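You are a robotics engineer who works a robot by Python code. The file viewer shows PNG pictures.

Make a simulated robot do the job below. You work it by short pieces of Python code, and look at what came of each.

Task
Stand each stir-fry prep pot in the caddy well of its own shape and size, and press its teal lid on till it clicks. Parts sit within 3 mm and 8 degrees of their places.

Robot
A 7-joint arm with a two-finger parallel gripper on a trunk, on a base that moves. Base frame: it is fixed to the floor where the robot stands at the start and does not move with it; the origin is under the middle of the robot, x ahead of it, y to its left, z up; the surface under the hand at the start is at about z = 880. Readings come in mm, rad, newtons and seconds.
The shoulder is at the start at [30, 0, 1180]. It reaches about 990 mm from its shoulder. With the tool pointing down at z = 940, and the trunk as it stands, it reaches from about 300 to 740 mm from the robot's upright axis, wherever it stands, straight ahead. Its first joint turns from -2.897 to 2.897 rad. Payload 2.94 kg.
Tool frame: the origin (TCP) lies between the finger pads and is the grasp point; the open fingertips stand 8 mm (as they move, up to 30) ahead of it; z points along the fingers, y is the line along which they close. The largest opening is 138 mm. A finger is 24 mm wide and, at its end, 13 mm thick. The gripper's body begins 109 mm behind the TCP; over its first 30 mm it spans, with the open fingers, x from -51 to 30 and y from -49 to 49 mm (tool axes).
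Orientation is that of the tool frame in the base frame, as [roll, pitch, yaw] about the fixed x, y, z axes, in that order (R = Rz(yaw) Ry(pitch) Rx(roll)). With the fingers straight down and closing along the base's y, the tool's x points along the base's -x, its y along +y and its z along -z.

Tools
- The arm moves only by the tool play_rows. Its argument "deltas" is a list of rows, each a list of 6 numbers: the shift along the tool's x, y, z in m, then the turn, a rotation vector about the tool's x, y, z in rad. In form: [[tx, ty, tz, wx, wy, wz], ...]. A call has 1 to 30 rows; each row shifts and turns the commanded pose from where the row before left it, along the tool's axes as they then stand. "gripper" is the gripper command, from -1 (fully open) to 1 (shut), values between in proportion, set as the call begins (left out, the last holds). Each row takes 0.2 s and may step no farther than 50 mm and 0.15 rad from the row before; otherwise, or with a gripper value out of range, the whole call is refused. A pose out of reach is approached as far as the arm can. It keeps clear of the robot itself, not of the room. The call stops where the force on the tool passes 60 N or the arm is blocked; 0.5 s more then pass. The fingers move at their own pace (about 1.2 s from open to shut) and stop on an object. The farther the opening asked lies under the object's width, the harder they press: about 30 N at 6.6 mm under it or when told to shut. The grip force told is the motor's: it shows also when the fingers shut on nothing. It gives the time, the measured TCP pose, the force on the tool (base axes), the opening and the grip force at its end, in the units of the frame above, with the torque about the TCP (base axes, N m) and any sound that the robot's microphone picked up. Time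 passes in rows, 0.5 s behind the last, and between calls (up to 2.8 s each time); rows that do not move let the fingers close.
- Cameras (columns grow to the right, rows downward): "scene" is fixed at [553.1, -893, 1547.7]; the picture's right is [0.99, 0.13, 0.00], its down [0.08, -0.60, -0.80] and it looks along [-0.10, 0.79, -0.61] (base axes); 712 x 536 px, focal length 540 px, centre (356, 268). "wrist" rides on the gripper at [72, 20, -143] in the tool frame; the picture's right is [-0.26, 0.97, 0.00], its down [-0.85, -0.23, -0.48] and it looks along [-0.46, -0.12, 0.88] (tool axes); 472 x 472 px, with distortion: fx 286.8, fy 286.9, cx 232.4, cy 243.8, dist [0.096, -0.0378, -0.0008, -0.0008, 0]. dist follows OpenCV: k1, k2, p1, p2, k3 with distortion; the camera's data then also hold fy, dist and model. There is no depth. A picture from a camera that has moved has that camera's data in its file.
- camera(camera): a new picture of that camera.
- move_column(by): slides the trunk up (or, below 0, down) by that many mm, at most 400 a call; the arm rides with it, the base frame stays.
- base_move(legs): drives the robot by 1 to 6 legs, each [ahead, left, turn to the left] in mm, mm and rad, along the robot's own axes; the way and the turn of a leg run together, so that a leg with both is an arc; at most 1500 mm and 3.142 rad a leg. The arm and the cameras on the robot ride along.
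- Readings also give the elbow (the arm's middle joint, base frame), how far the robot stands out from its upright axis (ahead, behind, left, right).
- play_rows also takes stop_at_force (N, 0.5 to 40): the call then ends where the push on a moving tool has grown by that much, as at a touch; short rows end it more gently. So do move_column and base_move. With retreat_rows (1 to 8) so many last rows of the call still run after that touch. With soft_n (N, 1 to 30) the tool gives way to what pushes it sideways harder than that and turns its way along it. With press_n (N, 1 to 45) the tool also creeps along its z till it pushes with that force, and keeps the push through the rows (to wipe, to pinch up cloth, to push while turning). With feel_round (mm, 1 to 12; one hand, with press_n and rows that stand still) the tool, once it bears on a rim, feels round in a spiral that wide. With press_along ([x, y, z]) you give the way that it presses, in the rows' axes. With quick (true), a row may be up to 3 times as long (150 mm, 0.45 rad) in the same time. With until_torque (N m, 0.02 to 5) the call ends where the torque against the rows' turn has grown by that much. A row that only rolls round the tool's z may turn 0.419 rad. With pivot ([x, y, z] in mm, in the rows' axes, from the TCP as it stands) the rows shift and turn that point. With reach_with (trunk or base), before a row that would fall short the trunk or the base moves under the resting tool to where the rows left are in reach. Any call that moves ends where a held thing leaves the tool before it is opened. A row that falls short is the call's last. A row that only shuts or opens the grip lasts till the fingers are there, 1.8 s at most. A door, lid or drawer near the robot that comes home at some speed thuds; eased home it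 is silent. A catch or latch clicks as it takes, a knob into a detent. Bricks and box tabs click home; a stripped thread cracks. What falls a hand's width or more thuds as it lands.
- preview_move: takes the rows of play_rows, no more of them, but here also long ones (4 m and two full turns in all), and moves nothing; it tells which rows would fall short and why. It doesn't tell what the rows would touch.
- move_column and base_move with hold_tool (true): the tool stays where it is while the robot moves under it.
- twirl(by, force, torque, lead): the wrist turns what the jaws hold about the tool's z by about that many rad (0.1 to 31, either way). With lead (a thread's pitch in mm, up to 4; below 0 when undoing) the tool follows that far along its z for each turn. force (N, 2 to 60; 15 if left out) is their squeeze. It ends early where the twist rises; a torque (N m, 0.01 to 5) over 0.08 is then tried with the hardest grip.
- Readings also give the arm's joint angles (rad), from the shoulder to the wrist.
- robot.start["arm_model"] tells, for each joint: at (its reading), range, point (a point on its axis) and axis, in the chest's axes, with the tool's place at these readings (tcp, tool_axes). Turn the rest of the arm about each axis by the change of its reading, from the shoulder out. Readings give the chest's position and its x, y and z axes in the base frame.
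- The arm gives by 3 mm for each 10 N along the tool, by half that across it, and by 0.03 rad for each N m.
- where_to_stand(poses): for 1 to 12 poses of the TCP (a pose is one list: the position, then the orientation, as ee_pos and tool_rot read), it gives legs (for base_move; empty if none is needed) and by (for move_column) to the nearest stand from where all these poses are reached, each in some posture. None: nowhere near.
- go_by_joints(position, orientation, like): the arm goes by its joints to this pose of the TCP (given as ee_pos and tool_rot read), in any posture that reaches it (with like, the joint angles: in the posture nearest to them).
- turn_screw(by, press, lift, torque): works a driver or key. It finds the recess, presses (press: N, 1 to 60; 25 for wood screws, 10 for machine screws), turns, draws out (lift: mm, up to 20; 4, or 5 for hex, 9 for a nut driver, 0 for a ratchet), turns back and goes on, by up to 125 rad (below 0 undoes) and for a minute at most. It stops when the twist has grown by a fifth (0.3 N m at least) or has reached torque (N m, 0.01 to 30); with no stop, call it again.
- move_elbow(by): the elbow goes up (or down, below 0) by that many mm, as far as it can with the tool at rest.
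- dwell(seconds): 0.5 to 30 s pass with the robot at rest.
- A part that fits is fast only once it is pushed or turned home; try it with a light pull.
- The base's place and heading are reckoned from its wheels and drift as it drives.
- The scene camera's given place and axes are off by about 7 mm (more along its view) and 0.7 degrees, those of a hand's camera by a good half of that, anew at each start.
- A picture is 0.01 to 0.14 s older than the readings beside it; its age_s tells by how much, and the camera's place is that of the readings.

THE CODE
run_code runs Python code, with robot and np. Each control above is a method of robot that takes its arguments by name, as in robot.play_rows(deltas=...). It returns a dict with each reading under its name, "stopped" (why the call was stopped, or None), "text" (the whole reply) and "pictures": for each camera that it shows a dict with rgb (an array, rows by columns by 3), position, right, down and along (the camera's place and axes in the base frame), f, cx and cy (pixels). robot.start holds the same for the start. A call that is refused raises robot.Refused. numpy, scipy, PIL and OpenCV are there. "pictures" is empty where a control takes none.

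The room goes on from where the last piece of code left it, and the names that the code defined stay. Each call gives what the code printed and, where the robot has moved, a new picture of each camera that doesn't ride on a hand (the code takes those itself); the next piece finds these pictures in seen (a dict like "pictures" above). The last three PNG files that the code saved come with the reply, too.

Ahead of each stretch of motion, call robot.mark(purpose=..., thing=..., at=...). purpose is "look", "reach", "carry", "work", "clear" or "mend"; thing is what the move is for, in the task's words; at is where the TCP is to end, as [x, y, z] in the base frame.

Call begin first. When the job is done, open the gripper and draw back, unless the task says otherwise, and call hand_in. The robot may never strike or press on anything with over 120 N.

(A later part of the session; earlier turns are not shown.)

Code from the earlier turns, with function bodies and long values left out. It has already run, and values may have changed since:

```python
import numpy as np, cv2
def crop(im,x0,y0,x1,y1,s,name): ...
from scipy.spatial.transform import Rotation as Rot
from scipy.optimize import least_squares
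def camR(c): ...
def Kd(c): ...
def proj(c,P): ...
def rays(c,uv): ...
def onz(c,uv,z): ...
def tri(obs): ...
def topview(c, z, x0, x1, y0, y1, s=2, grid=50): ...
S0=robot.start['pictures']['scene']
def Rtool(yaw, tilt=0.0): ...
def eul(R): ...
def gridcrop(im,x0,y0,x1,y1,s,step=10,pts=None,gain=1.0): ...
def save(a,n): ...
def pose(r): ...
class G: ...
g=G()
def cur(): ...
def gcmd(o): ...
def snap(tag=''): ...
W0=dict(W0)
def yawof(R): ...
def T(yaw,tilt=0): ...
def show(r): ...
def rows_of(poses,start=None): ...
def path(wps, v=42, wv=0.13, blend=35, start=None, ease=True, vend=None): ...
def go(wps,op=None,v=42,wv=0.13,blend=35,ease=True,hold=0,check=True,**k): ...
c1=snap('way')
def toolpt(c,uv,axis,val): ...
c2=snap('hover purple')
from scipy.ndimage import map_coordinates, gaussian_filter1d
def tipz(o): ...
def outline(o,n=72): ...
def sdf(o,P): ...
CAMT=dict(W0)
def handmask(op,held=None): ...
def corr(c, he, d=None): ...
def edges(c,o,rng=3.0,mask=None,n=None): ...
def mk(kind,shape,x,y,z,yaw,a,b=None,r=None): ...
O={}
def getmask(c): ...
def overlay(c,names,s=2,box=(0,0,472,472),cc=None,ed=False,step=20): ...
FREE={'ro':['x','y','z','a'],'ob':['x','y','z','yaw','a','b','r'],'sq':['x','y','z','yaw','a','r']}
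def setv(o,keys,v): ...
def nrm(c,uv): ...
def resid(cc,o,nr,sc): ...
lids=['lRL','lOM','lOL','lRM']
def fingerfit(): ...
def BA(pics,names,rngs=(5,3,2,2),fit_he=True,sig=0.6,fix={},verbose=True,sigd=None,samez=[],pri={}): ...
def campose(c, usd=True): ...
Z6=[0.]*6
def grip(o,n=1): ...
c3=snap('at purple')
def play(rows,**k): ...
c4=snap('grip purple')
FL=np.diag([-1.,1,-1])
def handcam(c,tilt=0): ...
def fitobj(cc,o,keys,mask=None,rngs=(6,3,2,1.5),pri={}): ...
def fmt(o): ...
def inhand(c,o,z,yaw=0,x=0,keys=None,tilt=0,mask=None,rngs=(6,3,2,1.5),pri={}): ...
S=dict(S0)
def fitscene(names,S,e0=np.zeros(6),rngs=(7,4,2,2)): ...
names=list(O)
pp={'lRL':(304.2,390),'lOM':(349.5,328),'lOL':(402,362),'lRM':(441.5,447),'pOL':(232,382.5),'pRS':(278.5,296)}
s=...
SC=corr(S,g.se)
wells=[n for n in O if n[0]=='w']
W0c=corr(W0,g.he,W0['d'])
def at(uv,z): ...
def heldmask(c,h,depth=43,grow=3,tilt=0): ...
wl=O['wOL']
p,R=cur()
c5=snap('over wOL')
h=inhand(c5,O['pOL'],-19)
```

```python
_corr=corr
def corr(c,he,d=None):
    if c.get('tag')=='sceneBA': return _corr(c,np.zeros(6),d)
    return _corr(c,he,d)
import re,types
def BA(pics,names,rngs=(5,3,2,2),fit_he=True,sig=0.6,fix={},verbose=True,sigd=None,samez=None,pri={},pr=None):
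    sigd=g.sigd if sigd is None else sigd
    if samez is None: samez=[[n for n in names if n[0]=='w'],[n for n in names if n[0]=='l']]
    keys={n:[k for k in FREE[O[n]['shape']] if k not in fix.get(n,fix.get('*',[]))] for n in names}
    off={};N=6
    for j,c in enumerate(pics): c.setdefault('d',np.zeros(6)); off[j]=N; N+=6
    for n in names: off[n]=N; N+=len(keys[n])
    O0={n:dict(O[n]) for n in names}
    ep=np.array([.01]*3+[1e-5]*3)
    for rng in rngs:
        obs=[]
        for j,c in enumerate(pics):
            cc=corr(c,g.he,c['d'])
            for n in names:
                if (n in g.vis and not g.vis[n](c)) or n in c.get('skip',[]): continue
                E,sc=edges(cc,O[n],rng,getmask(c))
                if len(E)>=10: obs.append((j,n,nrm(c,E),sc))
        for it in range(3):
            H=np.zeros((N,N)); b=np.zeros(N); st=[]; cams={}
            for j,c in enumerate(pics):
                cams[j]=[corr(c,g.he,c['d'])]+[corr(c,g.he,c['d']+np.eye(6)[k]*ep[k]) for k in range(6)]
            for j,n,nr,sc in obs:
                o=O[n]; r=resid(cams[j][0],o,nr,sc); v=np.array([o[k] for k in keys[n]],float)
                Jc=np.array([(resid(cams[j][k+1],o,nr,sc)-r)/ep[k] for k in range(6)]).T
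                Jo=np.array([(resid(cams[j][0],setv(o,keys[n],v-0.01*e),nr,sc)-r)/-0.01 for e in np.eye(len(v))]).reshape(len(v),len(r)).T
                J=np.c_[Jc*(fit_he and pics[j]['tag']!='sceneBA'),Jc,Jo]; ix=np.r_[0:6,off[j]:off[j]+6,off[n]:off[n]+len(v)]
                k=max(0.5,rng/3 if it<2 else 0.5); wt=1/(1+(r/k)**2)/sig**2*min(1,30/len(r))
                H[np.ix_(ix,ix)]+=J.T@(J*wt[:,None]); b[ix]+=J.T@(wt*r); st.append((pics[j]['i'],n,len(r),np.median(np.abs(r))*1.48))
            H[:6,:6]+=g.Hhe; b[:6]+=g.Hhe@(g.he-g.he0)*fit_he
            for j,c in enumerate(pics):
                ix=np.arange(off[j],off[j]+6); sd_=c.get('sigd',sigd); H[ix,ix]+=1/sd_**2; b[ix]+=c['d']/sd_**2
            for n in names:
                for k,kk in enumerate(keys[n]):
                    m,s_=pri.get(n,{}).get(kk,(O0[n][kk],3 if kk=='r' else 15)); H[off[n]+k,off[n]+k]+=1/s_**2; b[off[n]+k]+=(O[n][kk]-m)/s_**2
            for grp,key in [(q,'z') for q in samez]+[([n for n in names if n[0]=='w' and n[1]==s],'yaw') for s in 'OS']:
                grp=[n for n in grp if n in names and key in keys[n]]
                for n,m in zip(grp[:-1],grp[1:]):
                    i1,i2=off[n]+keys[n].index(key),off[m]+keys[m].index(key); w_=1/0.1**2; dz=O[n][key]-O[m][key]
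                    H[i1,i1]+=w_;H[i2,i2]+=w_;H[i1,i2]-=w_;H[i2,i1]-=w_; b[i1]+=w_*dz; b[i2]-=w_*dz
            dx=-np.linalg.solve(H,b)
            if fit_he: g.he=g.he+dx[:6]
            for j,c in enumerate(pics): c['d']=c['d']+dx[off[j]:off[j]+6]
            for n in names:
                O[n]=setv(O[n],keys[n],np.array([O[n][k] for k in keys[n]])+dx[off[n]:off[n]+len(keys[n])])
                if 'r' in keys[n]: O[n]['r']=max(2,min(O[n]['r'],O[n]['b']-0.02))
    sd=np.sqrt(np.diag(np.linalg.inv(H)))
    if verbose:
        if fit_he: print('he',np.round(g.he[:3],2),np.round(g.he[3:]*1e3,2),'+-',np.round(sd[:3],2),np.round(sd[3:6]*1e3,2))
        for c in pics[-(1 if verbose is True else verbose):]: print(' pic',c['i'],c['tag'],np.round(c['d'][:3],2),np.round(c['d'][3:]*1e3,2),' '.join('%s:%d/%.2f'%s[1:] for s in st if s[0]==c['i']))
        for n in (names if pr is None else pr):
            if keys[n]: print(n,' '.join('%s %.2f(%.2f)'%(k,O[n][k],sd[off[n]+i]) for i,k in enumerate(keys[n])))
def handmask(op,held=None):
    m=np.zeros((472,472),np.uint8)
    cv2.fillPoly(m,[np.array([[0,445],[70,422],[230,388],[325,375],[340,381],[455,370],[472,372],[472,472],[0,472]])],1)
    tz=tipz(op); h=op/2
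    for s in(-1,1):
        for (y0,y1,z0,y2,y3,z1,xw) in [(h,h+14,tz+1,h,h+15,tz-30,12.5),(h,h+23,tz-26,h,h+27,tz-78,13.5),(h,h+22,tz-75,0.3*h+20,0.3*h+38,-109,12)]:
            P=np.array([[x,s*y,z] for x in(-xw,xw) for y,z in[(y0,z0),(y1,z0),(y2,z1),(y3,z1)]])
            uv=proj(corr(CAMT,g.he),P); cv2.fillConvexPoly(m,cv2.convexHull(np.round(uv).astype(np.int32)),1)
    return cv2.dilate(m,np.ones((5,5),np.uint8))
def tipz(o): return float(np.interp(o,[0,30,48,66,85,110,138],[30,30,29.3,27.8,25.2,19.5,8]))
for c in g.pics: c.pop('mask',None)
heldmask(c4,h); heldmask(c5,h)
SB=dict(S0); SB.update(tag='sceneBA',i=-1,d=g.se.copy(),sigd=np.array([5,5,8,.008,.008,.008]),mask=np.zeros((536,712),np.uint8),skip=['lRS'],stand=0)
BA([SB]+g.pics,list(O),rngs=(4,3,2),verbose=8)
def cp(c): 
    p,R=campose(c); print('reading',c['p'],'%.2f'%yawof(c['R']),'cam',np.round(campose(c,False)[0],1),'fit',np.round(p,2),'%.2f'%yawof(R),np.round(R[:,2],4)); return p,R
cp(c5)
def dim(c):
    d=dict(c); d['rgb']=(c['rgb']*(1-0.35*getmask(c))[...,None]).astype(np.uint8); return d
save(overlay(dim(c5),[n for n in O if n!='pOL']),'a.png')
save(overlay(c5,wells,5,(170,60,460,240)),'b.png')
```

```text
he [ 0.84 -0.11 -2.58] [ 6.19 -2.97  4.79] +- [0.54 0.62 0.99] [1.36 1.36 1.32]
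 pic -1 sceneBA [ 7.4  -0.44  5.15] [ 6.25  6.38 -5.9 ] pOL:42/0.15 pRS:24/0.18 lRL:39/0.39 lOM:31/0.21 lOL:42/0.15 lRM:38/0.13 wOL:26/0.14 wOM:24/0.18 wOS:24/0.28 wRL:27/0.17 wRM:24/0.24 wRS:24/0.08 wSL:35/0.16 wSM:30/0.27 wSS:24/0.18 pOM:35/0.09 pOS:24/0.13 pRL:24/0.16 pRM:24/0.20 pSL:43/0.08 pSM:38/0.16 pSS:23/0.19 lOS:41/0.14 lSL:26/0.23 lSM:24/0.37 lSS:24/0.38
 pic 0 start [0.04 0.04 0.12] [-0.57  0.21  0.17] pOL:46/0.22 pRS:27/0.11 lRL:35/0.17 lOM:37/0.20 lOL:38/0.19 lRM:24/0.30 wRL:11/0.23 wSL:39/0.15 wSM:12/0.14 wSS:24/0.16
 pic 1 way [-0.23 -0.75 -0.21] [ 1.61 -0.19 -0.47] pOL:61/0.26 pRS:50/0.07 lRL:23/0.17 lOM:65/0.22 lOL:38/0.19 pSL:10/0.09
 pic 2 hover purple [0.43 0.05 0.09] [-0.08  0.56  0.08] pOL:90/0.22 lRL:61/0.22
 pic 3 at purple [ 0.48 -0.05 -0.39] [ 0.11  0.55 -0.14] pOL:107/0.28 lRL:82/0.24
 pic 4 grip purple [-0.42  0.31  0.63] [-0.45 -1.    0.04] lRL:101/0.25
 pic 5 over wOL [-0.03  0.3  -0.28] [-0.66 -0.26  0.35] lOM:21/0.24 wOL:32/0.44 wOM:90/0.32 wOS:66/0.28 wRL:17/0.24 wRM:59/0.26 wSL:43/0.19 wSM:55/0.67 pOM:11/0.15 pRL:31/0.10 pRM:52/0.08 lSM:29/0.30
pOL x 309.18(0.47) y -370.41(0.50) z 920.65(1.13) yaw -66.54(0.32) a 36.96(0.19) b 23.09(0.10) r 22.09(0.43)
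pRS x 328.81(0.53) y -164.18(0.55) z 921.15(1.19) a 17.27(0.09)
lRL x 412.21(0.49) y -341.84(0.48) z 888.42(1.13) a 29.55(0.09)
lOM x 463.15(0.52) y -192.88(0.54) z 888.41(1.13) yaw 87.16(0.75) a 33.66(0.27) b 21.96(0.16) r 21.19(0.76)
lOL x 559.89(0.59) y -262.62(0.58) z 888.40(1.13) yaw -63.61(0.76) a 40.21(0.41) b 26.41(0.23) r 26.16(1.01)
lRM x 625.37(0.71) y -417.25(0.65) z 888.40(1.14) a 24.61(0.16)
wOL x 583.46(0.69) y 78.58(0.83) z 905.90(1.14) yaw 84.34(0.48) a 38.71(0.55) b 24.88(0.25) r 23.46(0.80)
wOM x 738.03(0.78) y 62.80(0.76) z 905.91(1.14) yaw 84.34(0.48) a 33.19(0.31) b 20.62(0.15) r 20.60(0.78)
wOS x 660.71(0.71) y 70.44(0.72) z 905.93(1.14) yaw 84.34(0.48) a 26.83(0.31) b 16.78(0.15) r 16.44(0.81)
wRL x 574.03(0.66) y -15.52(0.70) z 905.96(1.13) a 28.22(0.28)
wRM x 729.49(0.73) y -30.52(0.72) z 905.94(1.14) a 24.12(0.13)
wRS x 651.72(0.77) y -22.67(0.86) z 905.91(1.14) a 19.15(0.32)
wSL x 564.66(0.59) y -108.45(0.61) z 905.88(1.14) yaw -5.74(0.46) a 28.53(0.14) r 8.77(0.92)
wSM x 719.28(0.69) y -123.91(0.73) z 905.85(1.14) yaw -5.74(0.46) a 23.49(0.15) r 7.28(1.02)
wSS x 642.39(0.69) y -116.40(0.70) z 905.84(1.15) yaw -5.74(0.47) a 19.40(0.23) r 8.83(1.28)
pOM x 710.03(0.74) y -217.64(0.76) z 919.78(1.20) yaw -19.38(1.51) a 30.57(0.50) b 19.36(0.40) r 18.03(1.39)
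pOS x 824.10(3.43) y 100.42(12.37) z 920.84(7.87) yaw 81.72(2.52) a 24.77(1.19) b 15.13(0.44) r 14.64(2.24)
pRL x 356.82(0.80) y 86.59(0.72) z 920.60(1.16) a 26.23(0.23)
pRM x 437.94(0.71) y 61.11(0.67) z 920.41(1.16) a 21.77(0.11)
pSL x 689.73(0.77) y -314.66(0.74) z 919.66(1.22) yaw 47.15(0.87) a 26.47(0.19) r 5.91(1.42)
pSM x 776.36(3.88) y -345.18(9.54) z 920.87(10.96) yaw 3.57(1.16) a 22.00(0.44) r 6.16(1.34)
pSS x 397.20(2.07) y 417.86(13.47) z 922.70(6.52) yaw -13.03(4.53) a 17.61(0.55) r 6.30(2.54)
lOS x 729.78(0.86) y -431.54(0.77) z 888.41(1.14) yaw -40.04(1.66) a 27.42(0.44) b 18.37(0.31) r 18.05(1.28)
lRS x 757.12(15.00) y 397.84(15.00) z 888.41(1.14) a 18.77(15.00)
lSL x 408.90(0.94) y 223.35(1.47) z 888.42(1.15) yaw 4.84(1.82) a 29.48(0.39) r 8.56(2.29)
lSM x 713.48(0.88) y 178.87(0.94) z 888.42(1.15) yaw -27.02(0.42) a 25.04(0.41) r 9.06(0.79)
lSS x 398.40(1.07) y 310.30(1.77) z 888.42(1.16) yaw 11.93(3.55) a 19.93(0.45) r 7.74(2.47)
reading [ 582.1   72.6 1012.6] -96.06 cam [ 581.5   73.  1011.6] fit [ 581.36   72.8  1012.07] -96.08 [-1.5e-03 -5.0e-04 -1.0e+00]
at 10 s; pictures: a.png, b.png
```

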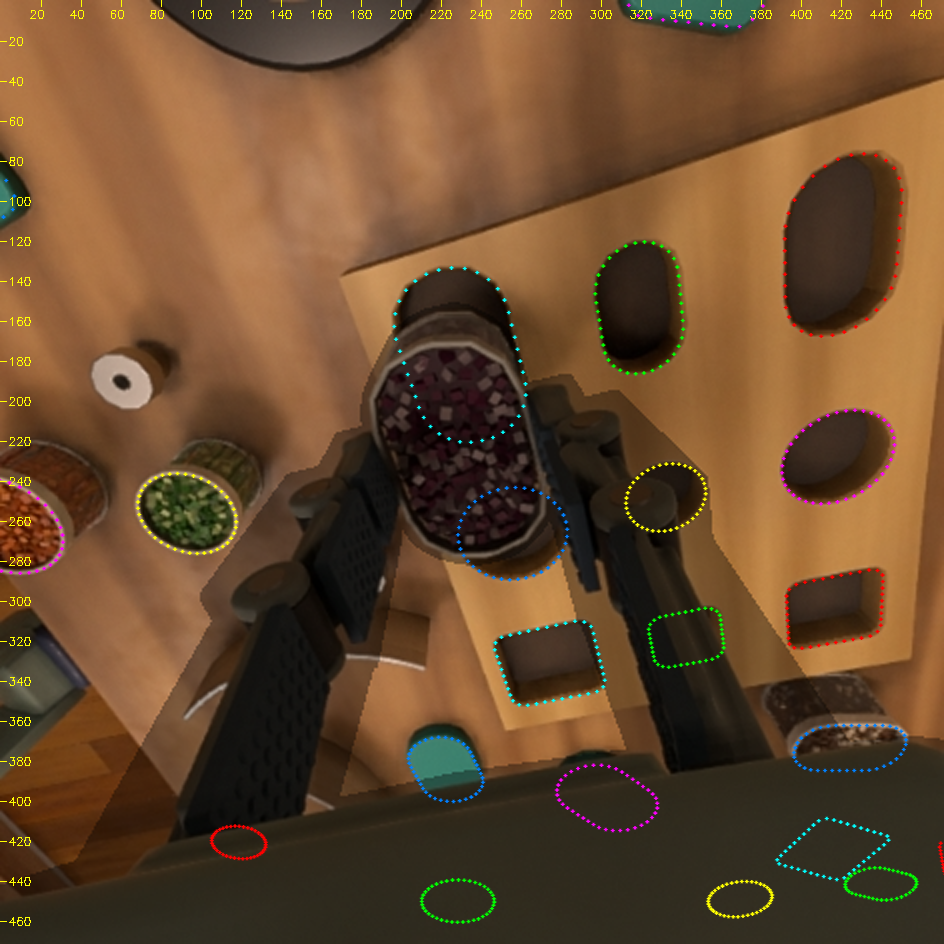

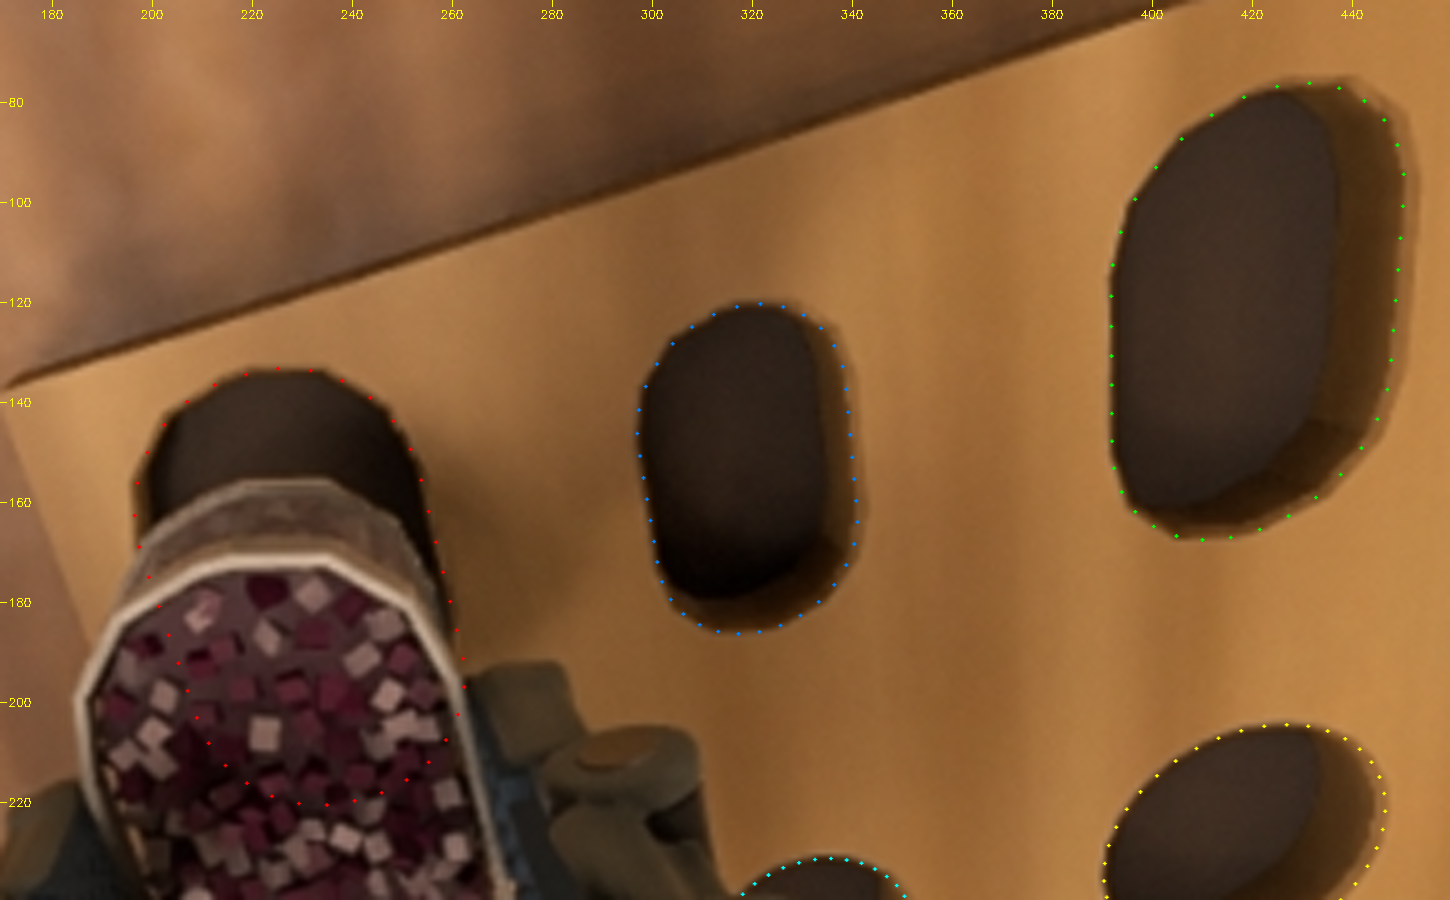

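```python
def chain(p,R,rows):
    for r in rows:
        p=p+R@np.array(r[:3])*1000; R=R@Rot.from_rotvec(r[3:]).as_matrix()
    return p,R
calls=[(rows_of([(np.array([268,-325,1085.]),T(-35))],(W0['p'],W0['R'])),c1),(rows_of([(np.array([303,-371,1000.]),T(-68))],(c1['p'],c1['R'])),c2),(rows_of([(np.array([308.5,-370.07,938.]),T(-66.48))],(c2['p'],c2['R'])),c3),(g.log[0]['rows'],c4),(g.log[1]['rows'],c5)]
pc,Rc=np.array([213.3,-268,1164.1]),T(0); prev=W0
for rows,c in calls:
    pc,Rc=chain(pc,Rc,rows); pa,Ra=campose(c); pr_,Rr=chain(*campose(prev),rows); pn,Rn=chain(prev['p'],prev['R'],rows)
    e=lambda p,R:(np.round(pa-p,1),np.round(Rot.from_matrix(Ra@R.T).as_rotvec()*1e3,1))
    print('persist',*e(pc,Rc),' reset',*e(pr_,Rr),' resetnoisy',*e(pn,Rn)); prev=c
```

```text
persist [ 1.6 -0.2 -0.2] [ 2.9  8.3 -4.6]  reset [ 1.2 -0.3 -0.4] [ 3.3  9.  -3.9]  resetnoisy [ 1.7  0.  -0.4] [ 3.4  8.3 -4. ]
persist [ 1.7  1.3 -0.5] [ 1.2  7.9 -1. ]  reset [1.  1.4 0.1] [-1.7 -0.5  3.6]  resetnoisy [ 0.6  2.5 -0.3] [-2.7  2.5  2.4]
persist [ 0.1 -1.   0.6] [ 1.8  5.7 -5.2]  reset [-1.1 -2.4  1.2] [ 0.6 -2.2 -4.2]  resetnoisy [-1.8 -1.1  1.4] [-0.9  0.2 -3.1]
persist [ 0.1 -0.5  1.5] [2.  6.2 3.9]  reset [0.  0.5 0.9] [0.2 0.5 9.1]  resetnoisy [ 0.8  0.2 -0.4] [-0.5  2.5  7.3]
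persist [-0.7  0.7 -0.8] [ 2.   5.2 -0.1]  reset [ 0.5  0.3 -1.5] [-0.1 -1.  -4. ]  resetnoisy [ 2.6 -0.4 -2.9] [-0.5  1.5 -6.7]
at 10 s; pictures: none, as the robot has not moved
```

```python
g.cmd=(pc,Rc); g.emean=(np.array([0.3,0,0.]),np.array([2,6,-1.])*1e-3); g.efit=None; g.errs=[]
def play(rows,**k):
    before=g.last
    r=robot.play_rows(deltas=rows,**k); g.last=r; g.log.append(dict(rows=rows,k=k,before=before,after=r,npics=len(g.pics),cmd=g.cmd)); show(r)
    if r['stopped'] or any(q in k for q in('press_n','soft_n','feel_round')):
        p,R=cur(); g.cmd=(p-g.emean[0],Rot.from_rotvec(-g.emean[1]).as_matrix()@R); g.unsure=True
    else: g.cmd=chain(*g.cmd,rows)
    return r
def seterr(c):
    p,R=cp(c); g.efit=(p-g.cmd[0],Rot.from_matrix(R@g.cmd[1].T).as_rotvec()); g.errs.append((c['i'],p,g.efit))
    print(' err vs cmd',np.round(g.efit[0],2),np.round(g.efit[1]*1e3,1)); return p,R
def mkrows(wps,fine=False,v=42,wv=0.13,blend=35,ease=True):
    e=g.efit if fine else g.emean; E=Rot.from_rotvec(-e[1]).as_matrix()
    cw=[(np.array(p,float)-e[0],E@R) for p,R in wps]
    return rows_of(path(cw,v=v,wv=wv,blend=blend,ease=ease,start=g.cmd),g.cmd)
def here(fine=False):
    e=g.efit if fine else g.emean
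    return g.cmd[0]+e[0],Rot.from_rotvec(e[1]).as_matrix()@g.cmd[1]
def go(wps,op=None,fine=False,v=42,wv=0.13,blend=35,ease=True,hold=0,check=True,**k):
    rows=mkrows(wps,fine,v,wv,blend,ease)+[Z6]*hold
    if op is not None: k['gripper']=gcmd(op)
    assert len(rows)<=30,len(rows)
    if check:
        t=robot.preview_move(deltas=rows)['text']
        if g.okprev not in t: raise Exception(t)
    return play(rows,**k)
def Rz(d): return Rot.from_euler('z',d,degrees=True).as_matrix()
def tcp_for(o,h,yaw,z):
    # TCP place that puts the held thing h over o, with the hand at this yaw
    d=Rz(yaw)@np.array([h['x'],h['y'],0]); return np.array([o['x']-d[0],o['y']-d[1],z])
def offset(c,o,h,dz=0):
    p,R=campose(c); q=p+Rz(yawof(R))@np.array([h['x'],h['y'],0])
    tilt=R[:,2]*(-h['z']+dz)
    d=q[:2]+tilt[:2]*g.usetilt-[o['x'],o['y']]; dy=(yawof(R)+h['yaw']-o['yaw']+45)%90-45
    print(' held minus place',np.round(d,2),'yaw %.2f'%dy); return d
g.usetilt=1
seterr(c5); h=inhand(c5,O['pOL'],-19)
wl=O['wOL']; yw=wl['yaw']-180-h['yaw']
r=go([(tcp_for(wl,h,yw,973),T(yw))],fine=True,v=25); c6=snap('hover wOL'); h=inhand(c6,O['pOL'],-19); heldmask(c6,h)
BA([SB]+g.pics,list(O),rngs=(3,2),pr=wells); seterr(c6); offset(c6,O['wOL'],h,41)
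save(overlay(c6,wells,3,(100,60,460,380)),'a.png')
```

```text
reading [ 582.1   72.6 1012.6] -96.06 cam [ 581.5   73.  1011.6] fit [ 581.36   72.8  1012.07] -96.08 [-1.5e-03 -5.0e-04 -1.0e+00]
 err vs cmd [-0.68  0.74 -0.81] [ 2.   5.2 -0.1]
in hand x 1.17 y 0.04 z -19.61 yaw 0.30 a 36.96 b 23.09 r 22.09 n 101.00 res 0.36
t 10.9 p [583.3  78.8 973.3] yaw -96.00 z [ 0.0095 -0.001  -1.    ] F [0.0, -0.3, -0.4] M [-0.03, 0.02, 0.0] op 47.7 18.1 stop None ["joints allow a turn about the tool's z of: [1.745, -5.411]"]
in hand x 1.21 y 0.04 z -19.72 yaw 0.25 a 36.96 b 23.09 r 22.09 n 100.00 res 0.34
he [ 0.94 -0.03 -2.62] [ 6.82 -3.08  3.77] +- [0.53 0.62 0.98] [1.3  1.24 1.16]
 pic 6 hover wOL [ 0.41  0.23 -0.18] [ 0.06  0.17 -0.34] wOM:64/0.41 wOS:64/0.32 wRL:37/0.18 wRM:52/0.15 wRS:14/0.25 wSL:29/0.11 wSM:53/0.60 pRM:53/0.09 lSM:28/0.69
wOL x 583.29(0.59) y 78.95(0.75) z 905.56(1.11) yaw 84.71(0.38) a 38.66(0.54) b 24.91(0.25) r 23.50(0.80)
wOM x 737.81(0.64) y 63.20(0.63) z 905.57(1.11) yaw 84.71(0.36) a 33.24(0.19) b 20.67(0.12) r 20.65(0.53)
wOS x 660.45(0.58) y 70.76(0.61) z 905.60(1.11) yaw 84.71(0.37) a 26.82(0.20) b 16.74(0.10) r 16.22(0.56)
wRL x 573.92(0.54) y -14.87(0.57) z 905.62(1.10) a 28.58(0.14)
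wRM x 729.42(0.59) y -30.10(0.60) z 905.60(1.10) a 24.25(0.09)
wRS x 652.09(0.61) y -22.53(0.62) z 905.56(1.10) a 19.45(0.25)
wSL x 564.61(0.51) y -107.98(0.55) z 905.50(1.10) yaw -5.54(0.36) a 28.59(0.13) r 8.67(0.74)
wSM x 719.46(0.56) y -123.33(0.62) z 905.46(1.11) yaw -5.54(0.36) a 23.77(0.13) r 7.31(0.79)
wSS x 642.40(0.60) y -115.94(0.63) z 905.45(1.11) yaw -5.54(0.38) a 19.41(0.23) r 8.86(1.28)
reading [583.3  78.8 973.3] -96.00 cam [582.1  80.1 971.6] fit [582.43  79.82 971.91] -96.11 [ 6.1e-03 -1.0e-04 -1.0e+00]
 err vs cmd [-1.8   0.81 -1.89] [ 1.8 -0.9 -2.7]
 held minus place [-0.59 -0.35] yaw -0.58
at 11 s; pictures: scene, a.png
```

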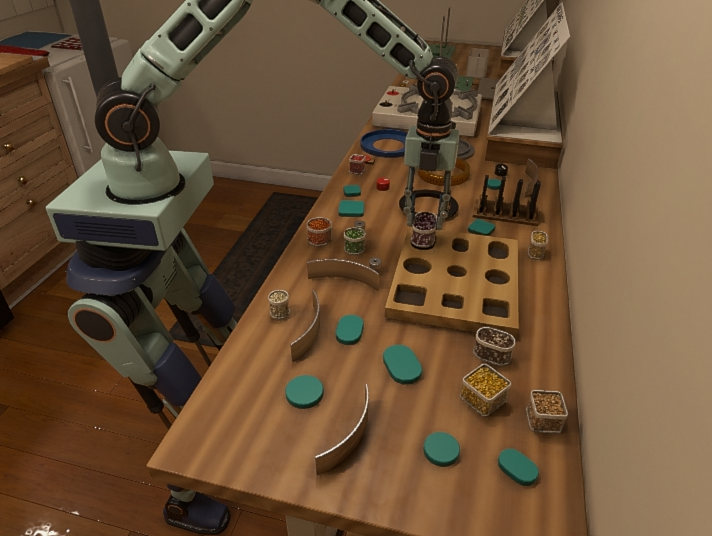

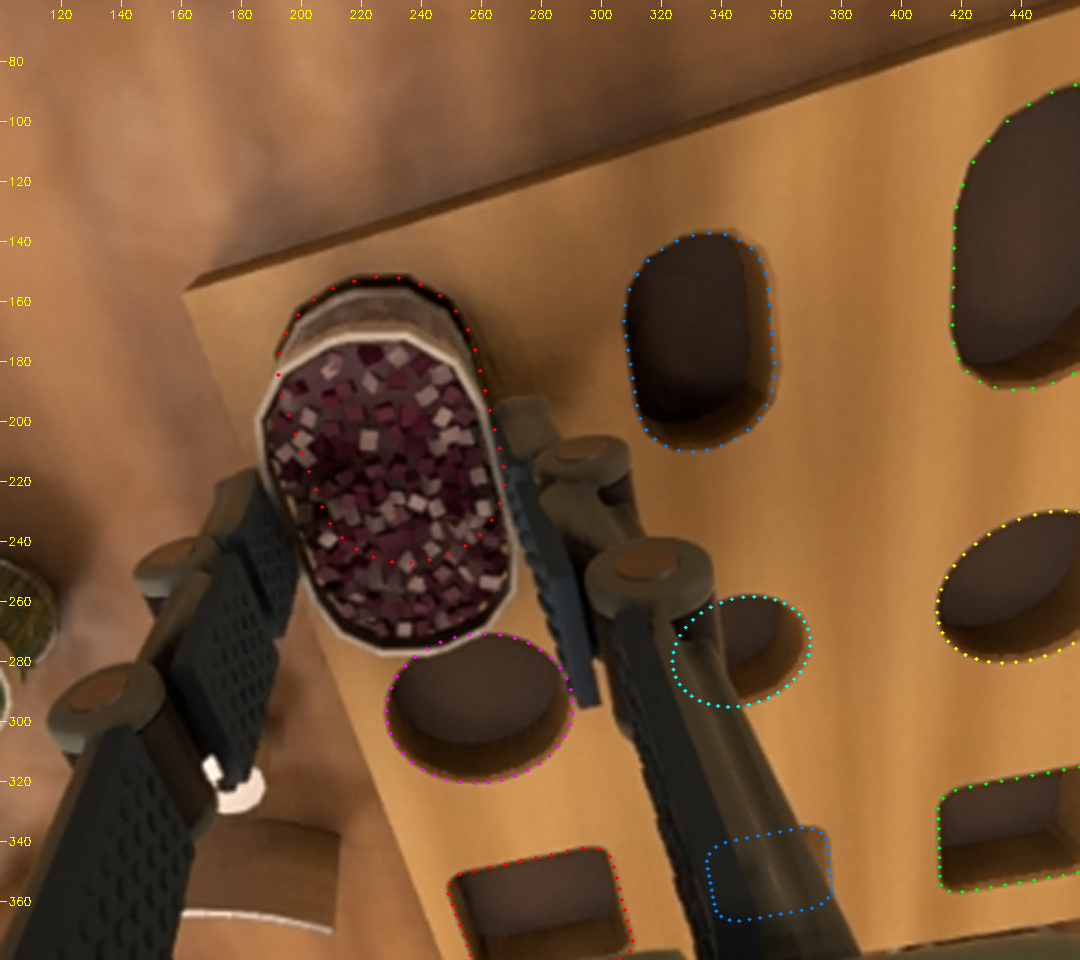

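```python
c7=snap('hover wOL b'); heldmask(c7,h); BA([SB]+g.pics[:-2]+[c7],list(O),rngs=(3,2),pr=[]); seterr(c7); offset(c7,O['wOL'],h,41)
g.pics.pop(-2); c7['i']=6
wl=O['wOL']; yw=wl['yaw']-180-h['yaw']
q=tcp_for(wl,h,yw,968)
robot.mark(purpose='carry',thing='large oblong prep pot (purple)',at=[q[0],q[1],945])
r=go([(q,T(yw)),(q-[0,0,28],T(yw))],fine=True,v=5,blend=2,ease=False,stop_at_force=5); c8=snap('in wOL'); 
h2=inhand(c8,O['pOL'],-19); heldmask(c8,h2); print(r['text'])
save(overlay(c8,wells,3,(100,60,460,380)),'a.png')
```

```text
he [ 0.94 -0.04 -2.6 ] [ 6.83 -3.09  3.73] +- [0.53 0.62 0.98] [1.31 1.24 1.16]
 pic 7 hover wOL b [ 0.4   0.23 -0.17] [ 0.07  0.16 -0.36] wOM:64/0.41 wOS:64/0.32 wRL:37/0.17 wRM:51/0.13 wRS:14/0.26 wSL:28/0.12 wSM:53/0.54 pRM:53/0.10 lSM:29/0.71
reading [583.3  78.8 973.3] -96.00 cam [582.1  80.1 971.6] fit [582.42  79.83 971.9 ] -96.11 [ 6.1e-03 -1.0e-04 -1.0e+00]
 err vs cmd [-1.8   0.82 -1.9 ] [ 1.8 -0.8 -2.7]
 held minus place [-0.59 -0.36] yaw -0.58
t 12.2 p [584.1  79.  961.4] yaw -95.49 z [ 4.e-04 -2.e-03 -1.e+00] F [0.1, -0.8, -0.5] M [0.02, -0.05, 0.03] op 42.7 0.1 stop stopped in row 5: the held thing left the tool; the commanded pose is now the measured one ["joints allow a turn about the tool's z of: [1.745, -5.411]", 'stopped in row 5: the held thing left the tool; the commanded pose is now the measured one']
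in hand x 2.68 y -0.28 z -31.35 yaw 0.18 a 36.98 b 23.11 r 22.10 n 72.00 res 0.39
clock: 12.2
ee_pos: [584.1, 79.0, 961.4]
tool_rot: [3.141, 0.002, 1.475]
contact_force: [0.1, -0.8, -0.5]
moment: [0.02, -0.05, 0.03]
opening: 42.7
finger_force: 0.1
joint angles: [-0.443, 0.778, -0.449, 1.513, 0.387, 0.939, 1.545]
elbow: [284.6, 103.0, 1414.5]
joints allow a turn about the tool's z of: [1.745, -5.411]
trunk travel left (down, up): [-401.0, 53.0]
robot x, y, heading: [1.2, 2.9, 0.002]
stands out: [635.0, 283.0, 283.0, 283.0]
chest position: [0.1, -0.1, 1180.3]
chest axes: [[1.0, 0.0, 0.0002], [0.0, 1.0, 0.0], [-0.0002, 0.0, 1.0]]
stopped in row 5: the held thing left the tool; the commanded pose is now the measured one
at 12 s; pictures: scene, a.png
```

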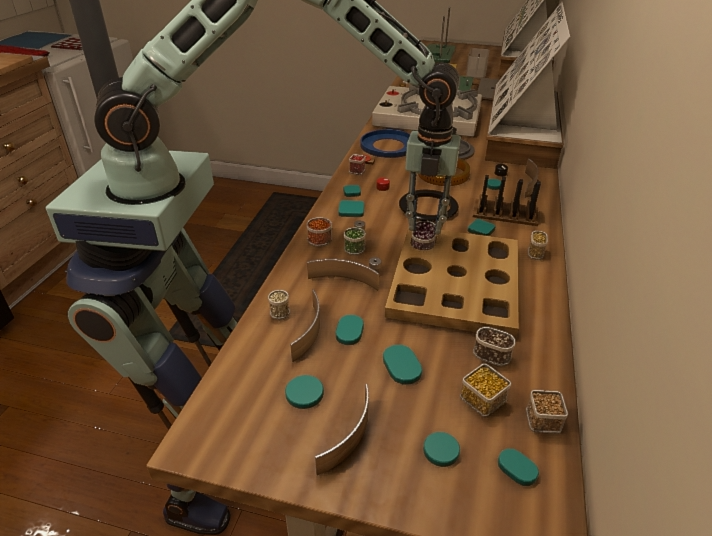

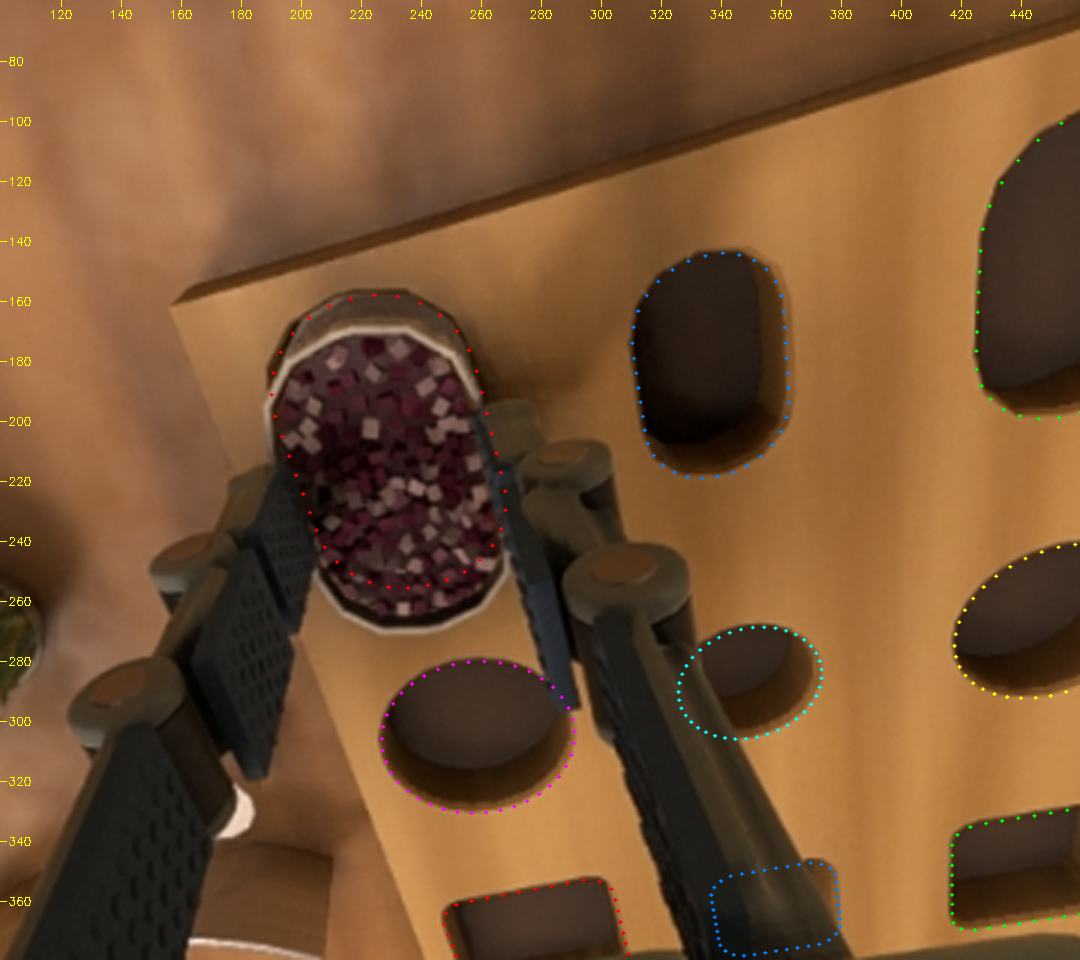

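```python
c9=snap('after slip'); heldmask(c9,h2); g.pics.pop(-2); c9['i']=7
BA([SB]+g.pics,list(O),rngs=(3,2),pr=[]); seterr(c9)
cc=corr(c9,g.he,c9['d'])
o=dict(O['pOL']); o.update(x=O['wOL']['x'],y=O['wOL']['y'],yaw=84.7,z=929)
o=fitobj(cc,o,['x','y','z','yaw'],mask=None); print(fmt(o)); print(fmt(O['wOL']))
# well floor: fit the foot of the far wall
def floorz(c,n):
    cc=corr(c,g.he,c['d']); out=[]
    I=c['rgb'].astype(float); I=I[...,2]-0.4*I[...,0]
    for z in np.arange(878,898,0.5):
        o=dict(O[n]); o['z']=z; P,N=outline(o,80); far=(N@(P.mean(0)-cc['position']))>0.6*np.linalg.norm((P.mean(0)-cc['position'])[:2])
        a=proj(cc,P[far]-0.7*N[far]); b=proj(cc,P[far]+0.7*N[far])
        out.append((map_coordinates(I,a.T[::-1],order=1)-map_coordinates(I,b.T[::-1],order=1)).mean())
    return 878+0.5*np.argmax(out)
print([floorz(c9,n) for n in('wRL','wOS','wRM')],[floorz(c5,n) for n in('wOM','wSL','wRM')])
save(np.hstack([gridcrop(c7['rgb'],140,140,330,330,4.5,gain=1.4),gridcrop(c9['rgb'],140,140,330,330,4.5,gain=1.4)]),'a.png')
save(gridcrop(seen['scene']['rgb'],385,190,475,280,9,gain=1.3),'b.png')
```

```text
he [ 0.96 -0.05 -2.62] [ 6.92 -2.96  3.36] +- [0.52 0.62 0.98] [1.26 1.19 1.09]
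 pic 7 after slip [0.14 0.26 0.26] [-0.58  0.54 -0.41] wOM:60/0.33 wOS:69/0.33 wRL:49/0.16 wRM:47/0.08 wRS:17/0.36 wSL:25/0.11 wSM:42/0.27 pRM:60/0.09 lSM:29/0.67
reading [584.1  79.  961.4] -95.49 cam [584.2  81.4 961.2] fit [584.27  80.93 961.14] -95.61 [-2.5e-03  3.0e-04 -1.0e+00]
 err vs cmd [ 0.47  1.93 -0.26] [ 4.4  8.9 -3.1]
x 583.68 y 78.29 z 929.75 yaw 84.57 a 36.98 b 23.11 r 22.11 n 71.00 res 0.38
x 583.30 y 79.20 z 905.44 yaw 84.72 a 38.66 b 24.91 r 23.50 n 26.00 res 0.13
[np.float64(886.5), np.float64(886.5), np.float64(886.5)] [np.float64(888.5), np.float64(887.0), np.float64(886.0)]
at 12 s; pictures: a.png, b.png
```

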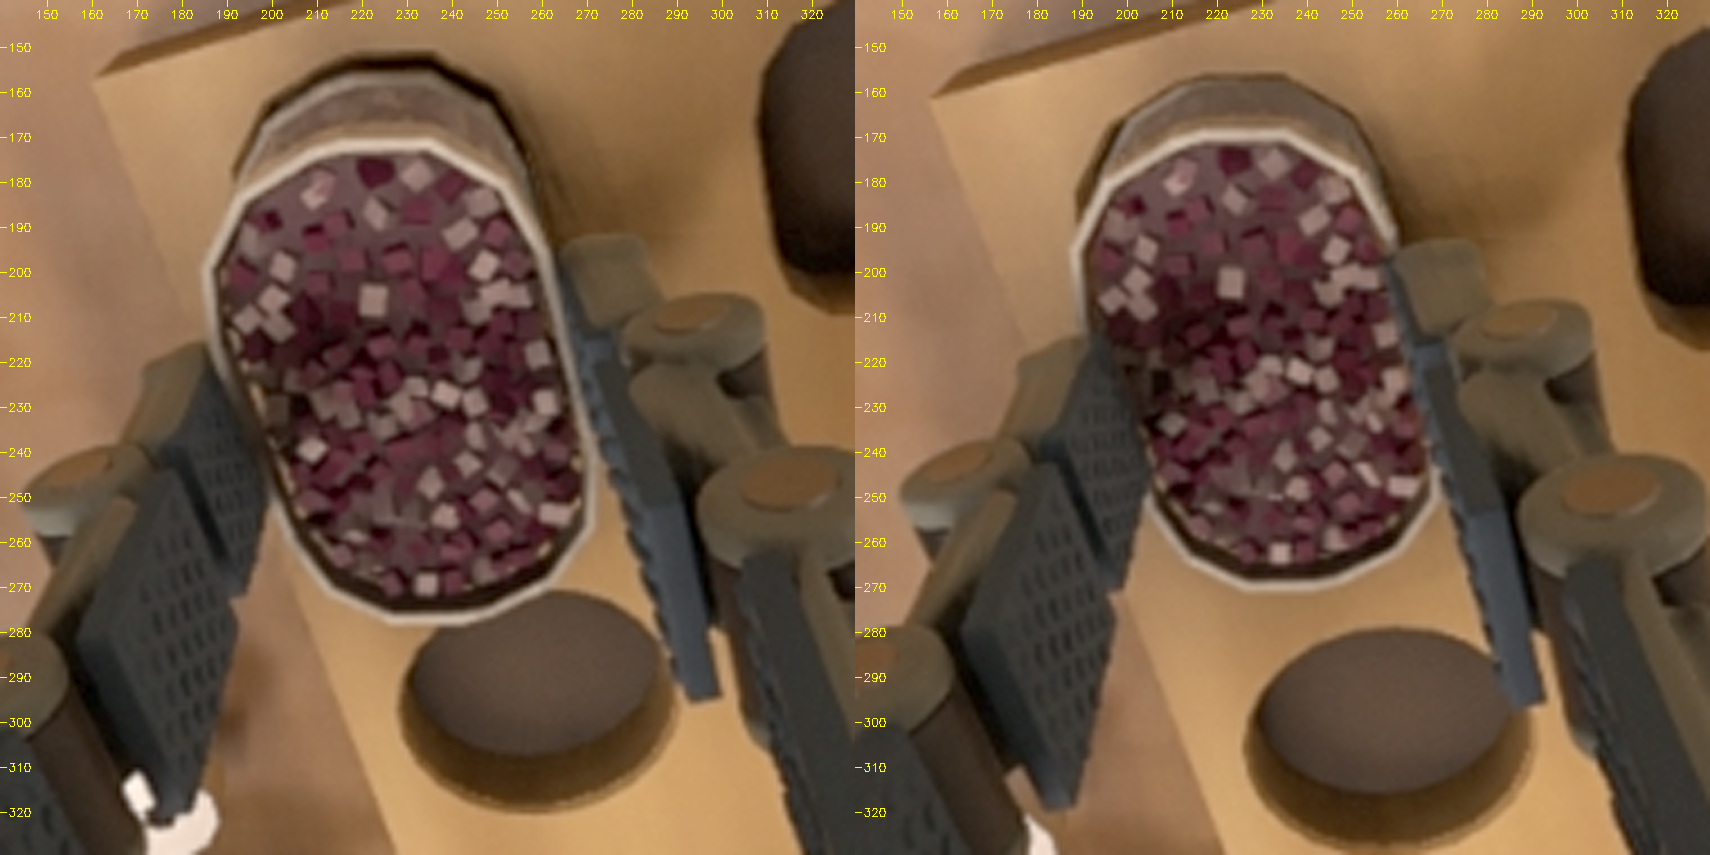

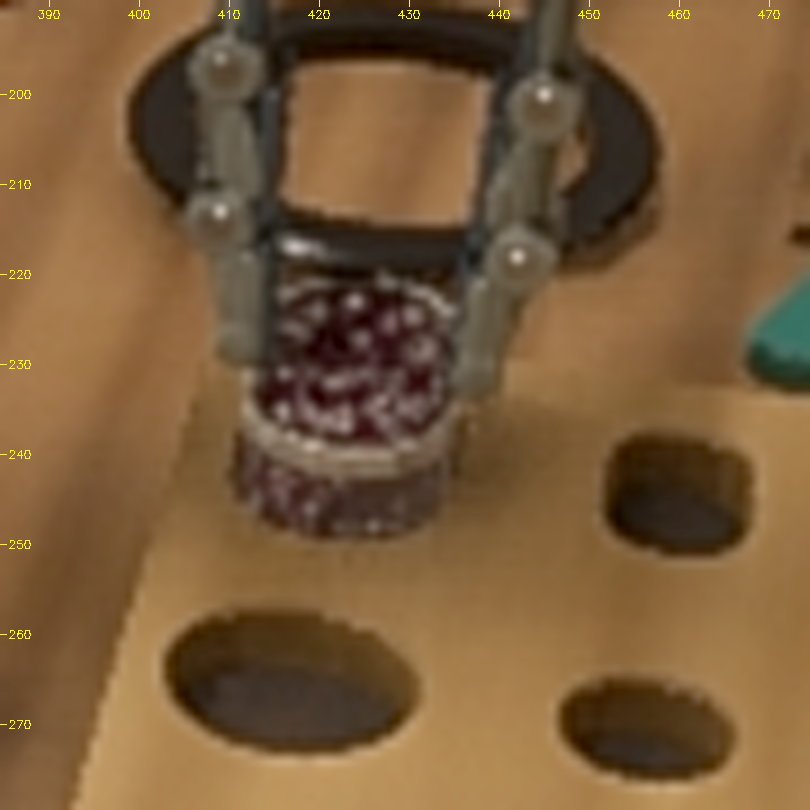

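```python
hc=handcam(c7); ims=[]
def shifted(o,dz,gr=0):
    o=dict(o); o['z']+=dz; o['a']+=gr; o['b']+=gr; o['r']+=gr; return o
hh=inhand(c7,O['pOL'],-19)
a=gridcrop(c7['rgb'],185,145,270,200,10,gain=1.4,pts=[proj(hc,outline(shifted(hh,-d,0.9),120)[0]) for d in(36,42,48)])
cc=corr(c1,g.he,c1['d'])
b=gridcrop(c1['rgb'],345,45,430,100,10,gain=1.4,pts=[proj(cc,outline(shifted(O['pRS'],-d,0.0),60)[0]) for d in(36,42,48)])
save(np.hstack([a,b]),'a.png')
a=gridcrop(S0['rgb'],460,350,530,425,10,gain=1.4,pts=[proj(corr(SB,g.he,SB['d']),outline(shifted(O['pSL'],-d,0.0),60)[0]) for d in(36,42,48)])
cc=corr(c3,g.he,c3['d'])
b=gridcrop(c3['rgb'],330,140,400,215,10,gain=1.6,pts=[proj(cc,outline(shifted(O['lRL'],-d,0.0),90)[0]) for d in(0,8,12)])
save(np.hstack([a,b]),'b.png')
```

```text
in hand x 1.22 y 0.14 z -19.86 yaw 0.32 a 36.98 b 23.11 r 22.11 n 100.00 res 0.34
at 12 s; pictures: a.png, b.png
```

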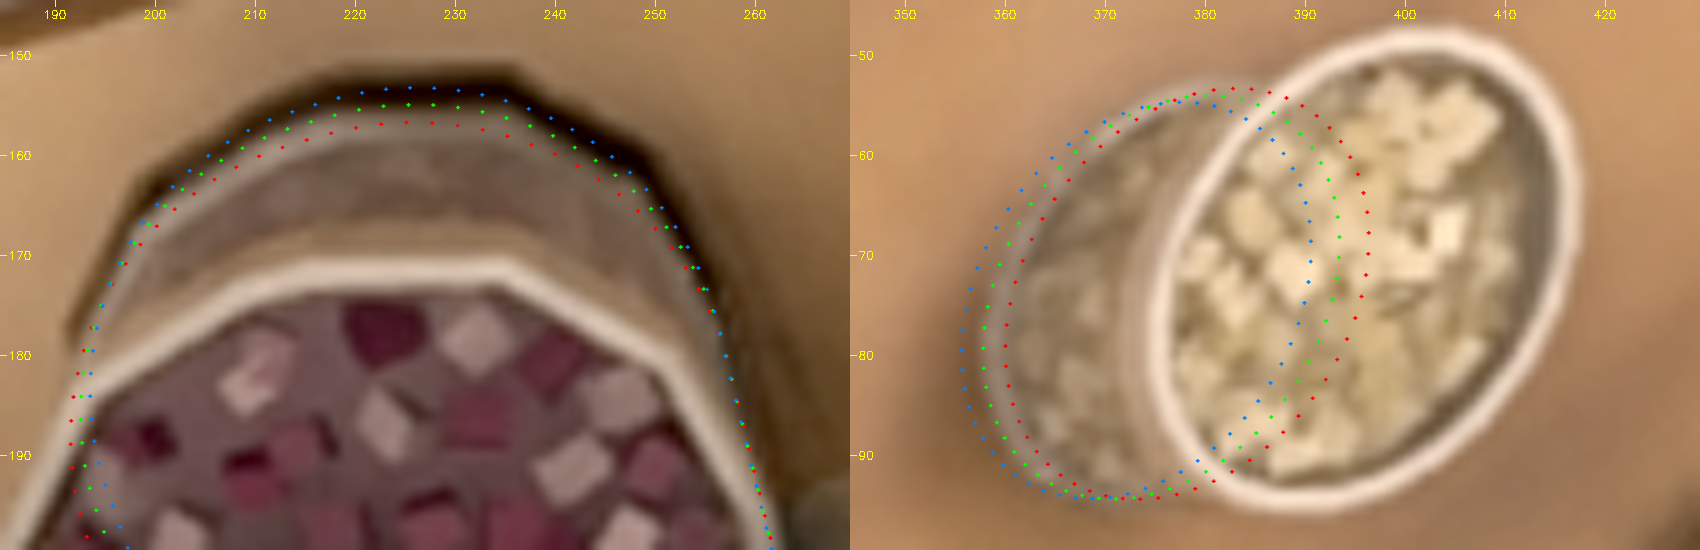

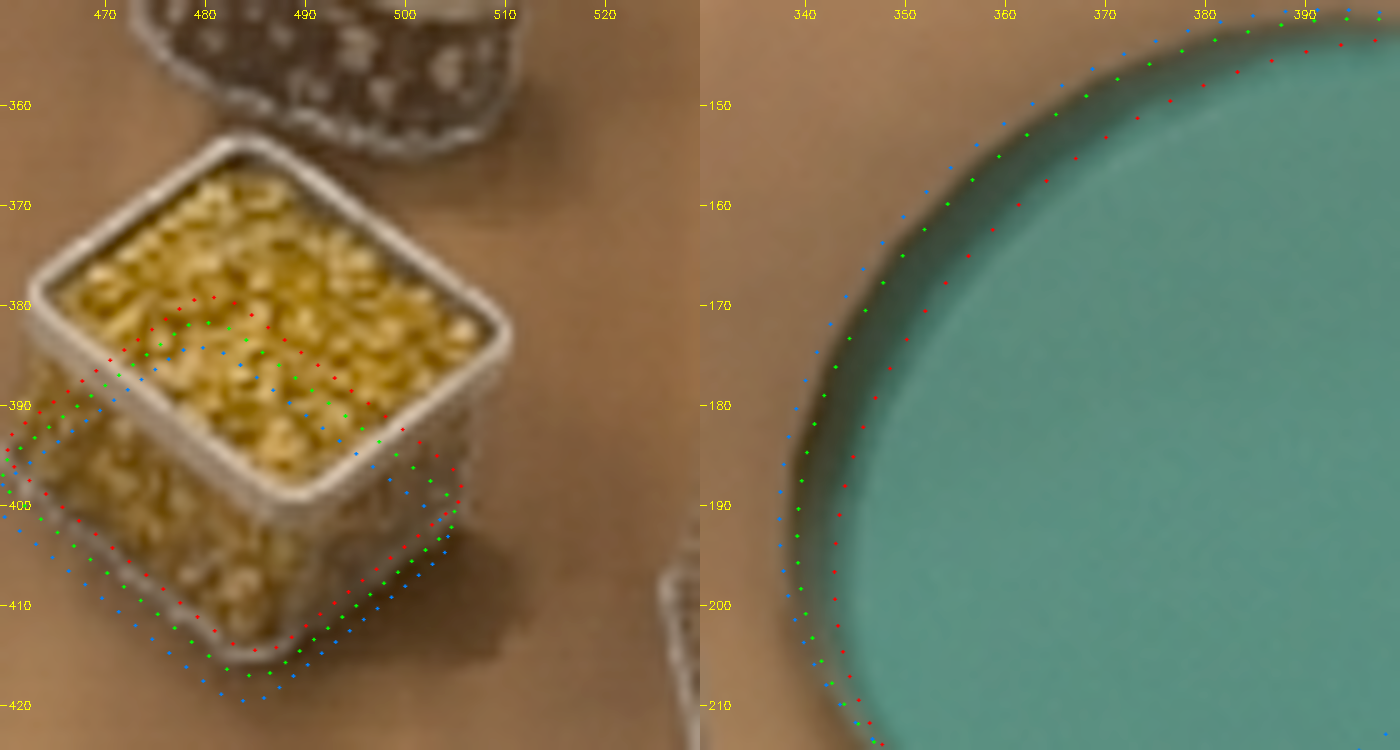

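```python
O['qOL']=o; g.vis['qOL']=lambda c:c['i']>=8; g.vis['wOL']=lambda c:c['i']<8
g.emean=(np.array([0.,0.5,-0.3]),np.array([2,4,-1.])*1e-3)
o=O['pRL']; p,R=here()
robot.mark(purpose='reach',thing='large round prep pot (orange)',at=[o['x'],o['y'],933])
r=go([(p+[0,0,45],R),((o['x']+3,o['y'],1010),T(-12)),((o['x'],o['y'],985),T(-8))],op=72,blend=30); c=snap('hover pRL')
live=[n for n in O]
BA([SB]+g.pics,list(O),rngs=(4,3,2),pr=['pRL','pRM','qOL','wOL','lSL','lSS']); seterr(c)
save(overlay(c,[n for n in O if n not in('pOL','wOL')]),'a.png')
```

```text
t 15.7 p [356.7  89.4 986.4] yaw -8.06 z [-4.e-03  2.e-04 -1.e+00] F [-0.7, -0.1, 0.2] M [0.01, 0.04, -0.01] op 72.2 0.1 stop None ["joints allow a turn about the tool's z of: [3.665, -4.538]"]
he [ 1.04 -0.06 -2.58] [ 7.22 -1.8   4.71] +- [0.4  0.58 0.95] [1.18 1.03 0.94]
 pic 8 hover pRL [ 0.15 -0.59  0.15] [1.38 1.32 0.77] lOM:31/0.20 wRL:18/0.12 pRL:77/0.10 pRM:50/0.07 lSL:94/0.16
pRL x 357.60(0.44) y 87.10(0.44) z 920.70(1.07) a 26.11(0.09)
pRM x 438.42(0.43) y 61.68(0.41) z 920.41(1.06) a 21.68(0.06)
qOL x 583.68(15.00) y 78.29(15.00) z 929.75(15.00) yaw 84.57(15.00) a 36.98(15.00) b 23.11(15.00) r 22.11(3.00)
wOL x 583.75(0.46) y 79.07(0.64) z 905.79(1.08) yaw 84.71(0.31) a 38.65(0.54) b 24.88(0.25) r 23.48(0.80)
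lSL x 409.13(0.54) y 222.47(0.63) z 888.53(1.08) yaw 5.04(0.46) a 29.62(0.12) r 9.92(0.73)
lSS x 398.79(0.81) y 310.16(1.34) z 888.54(1.09) yaw 12.40(3.79) a 20.05(0.46) r 9.14(2.30)
reading [356.7  89.4 986.4] -8.06 cam [357.1  87.9 985.3] fit [356.67  88.54 984.83] -8.09 [-5.3e-03 -1.0e-04 -1.0e+00]
 err vs cmd [ 0.19  2.06 -0.47] [ 1.9  9.3 -2.5]
at 16 s; pictures: scene, a.png
```

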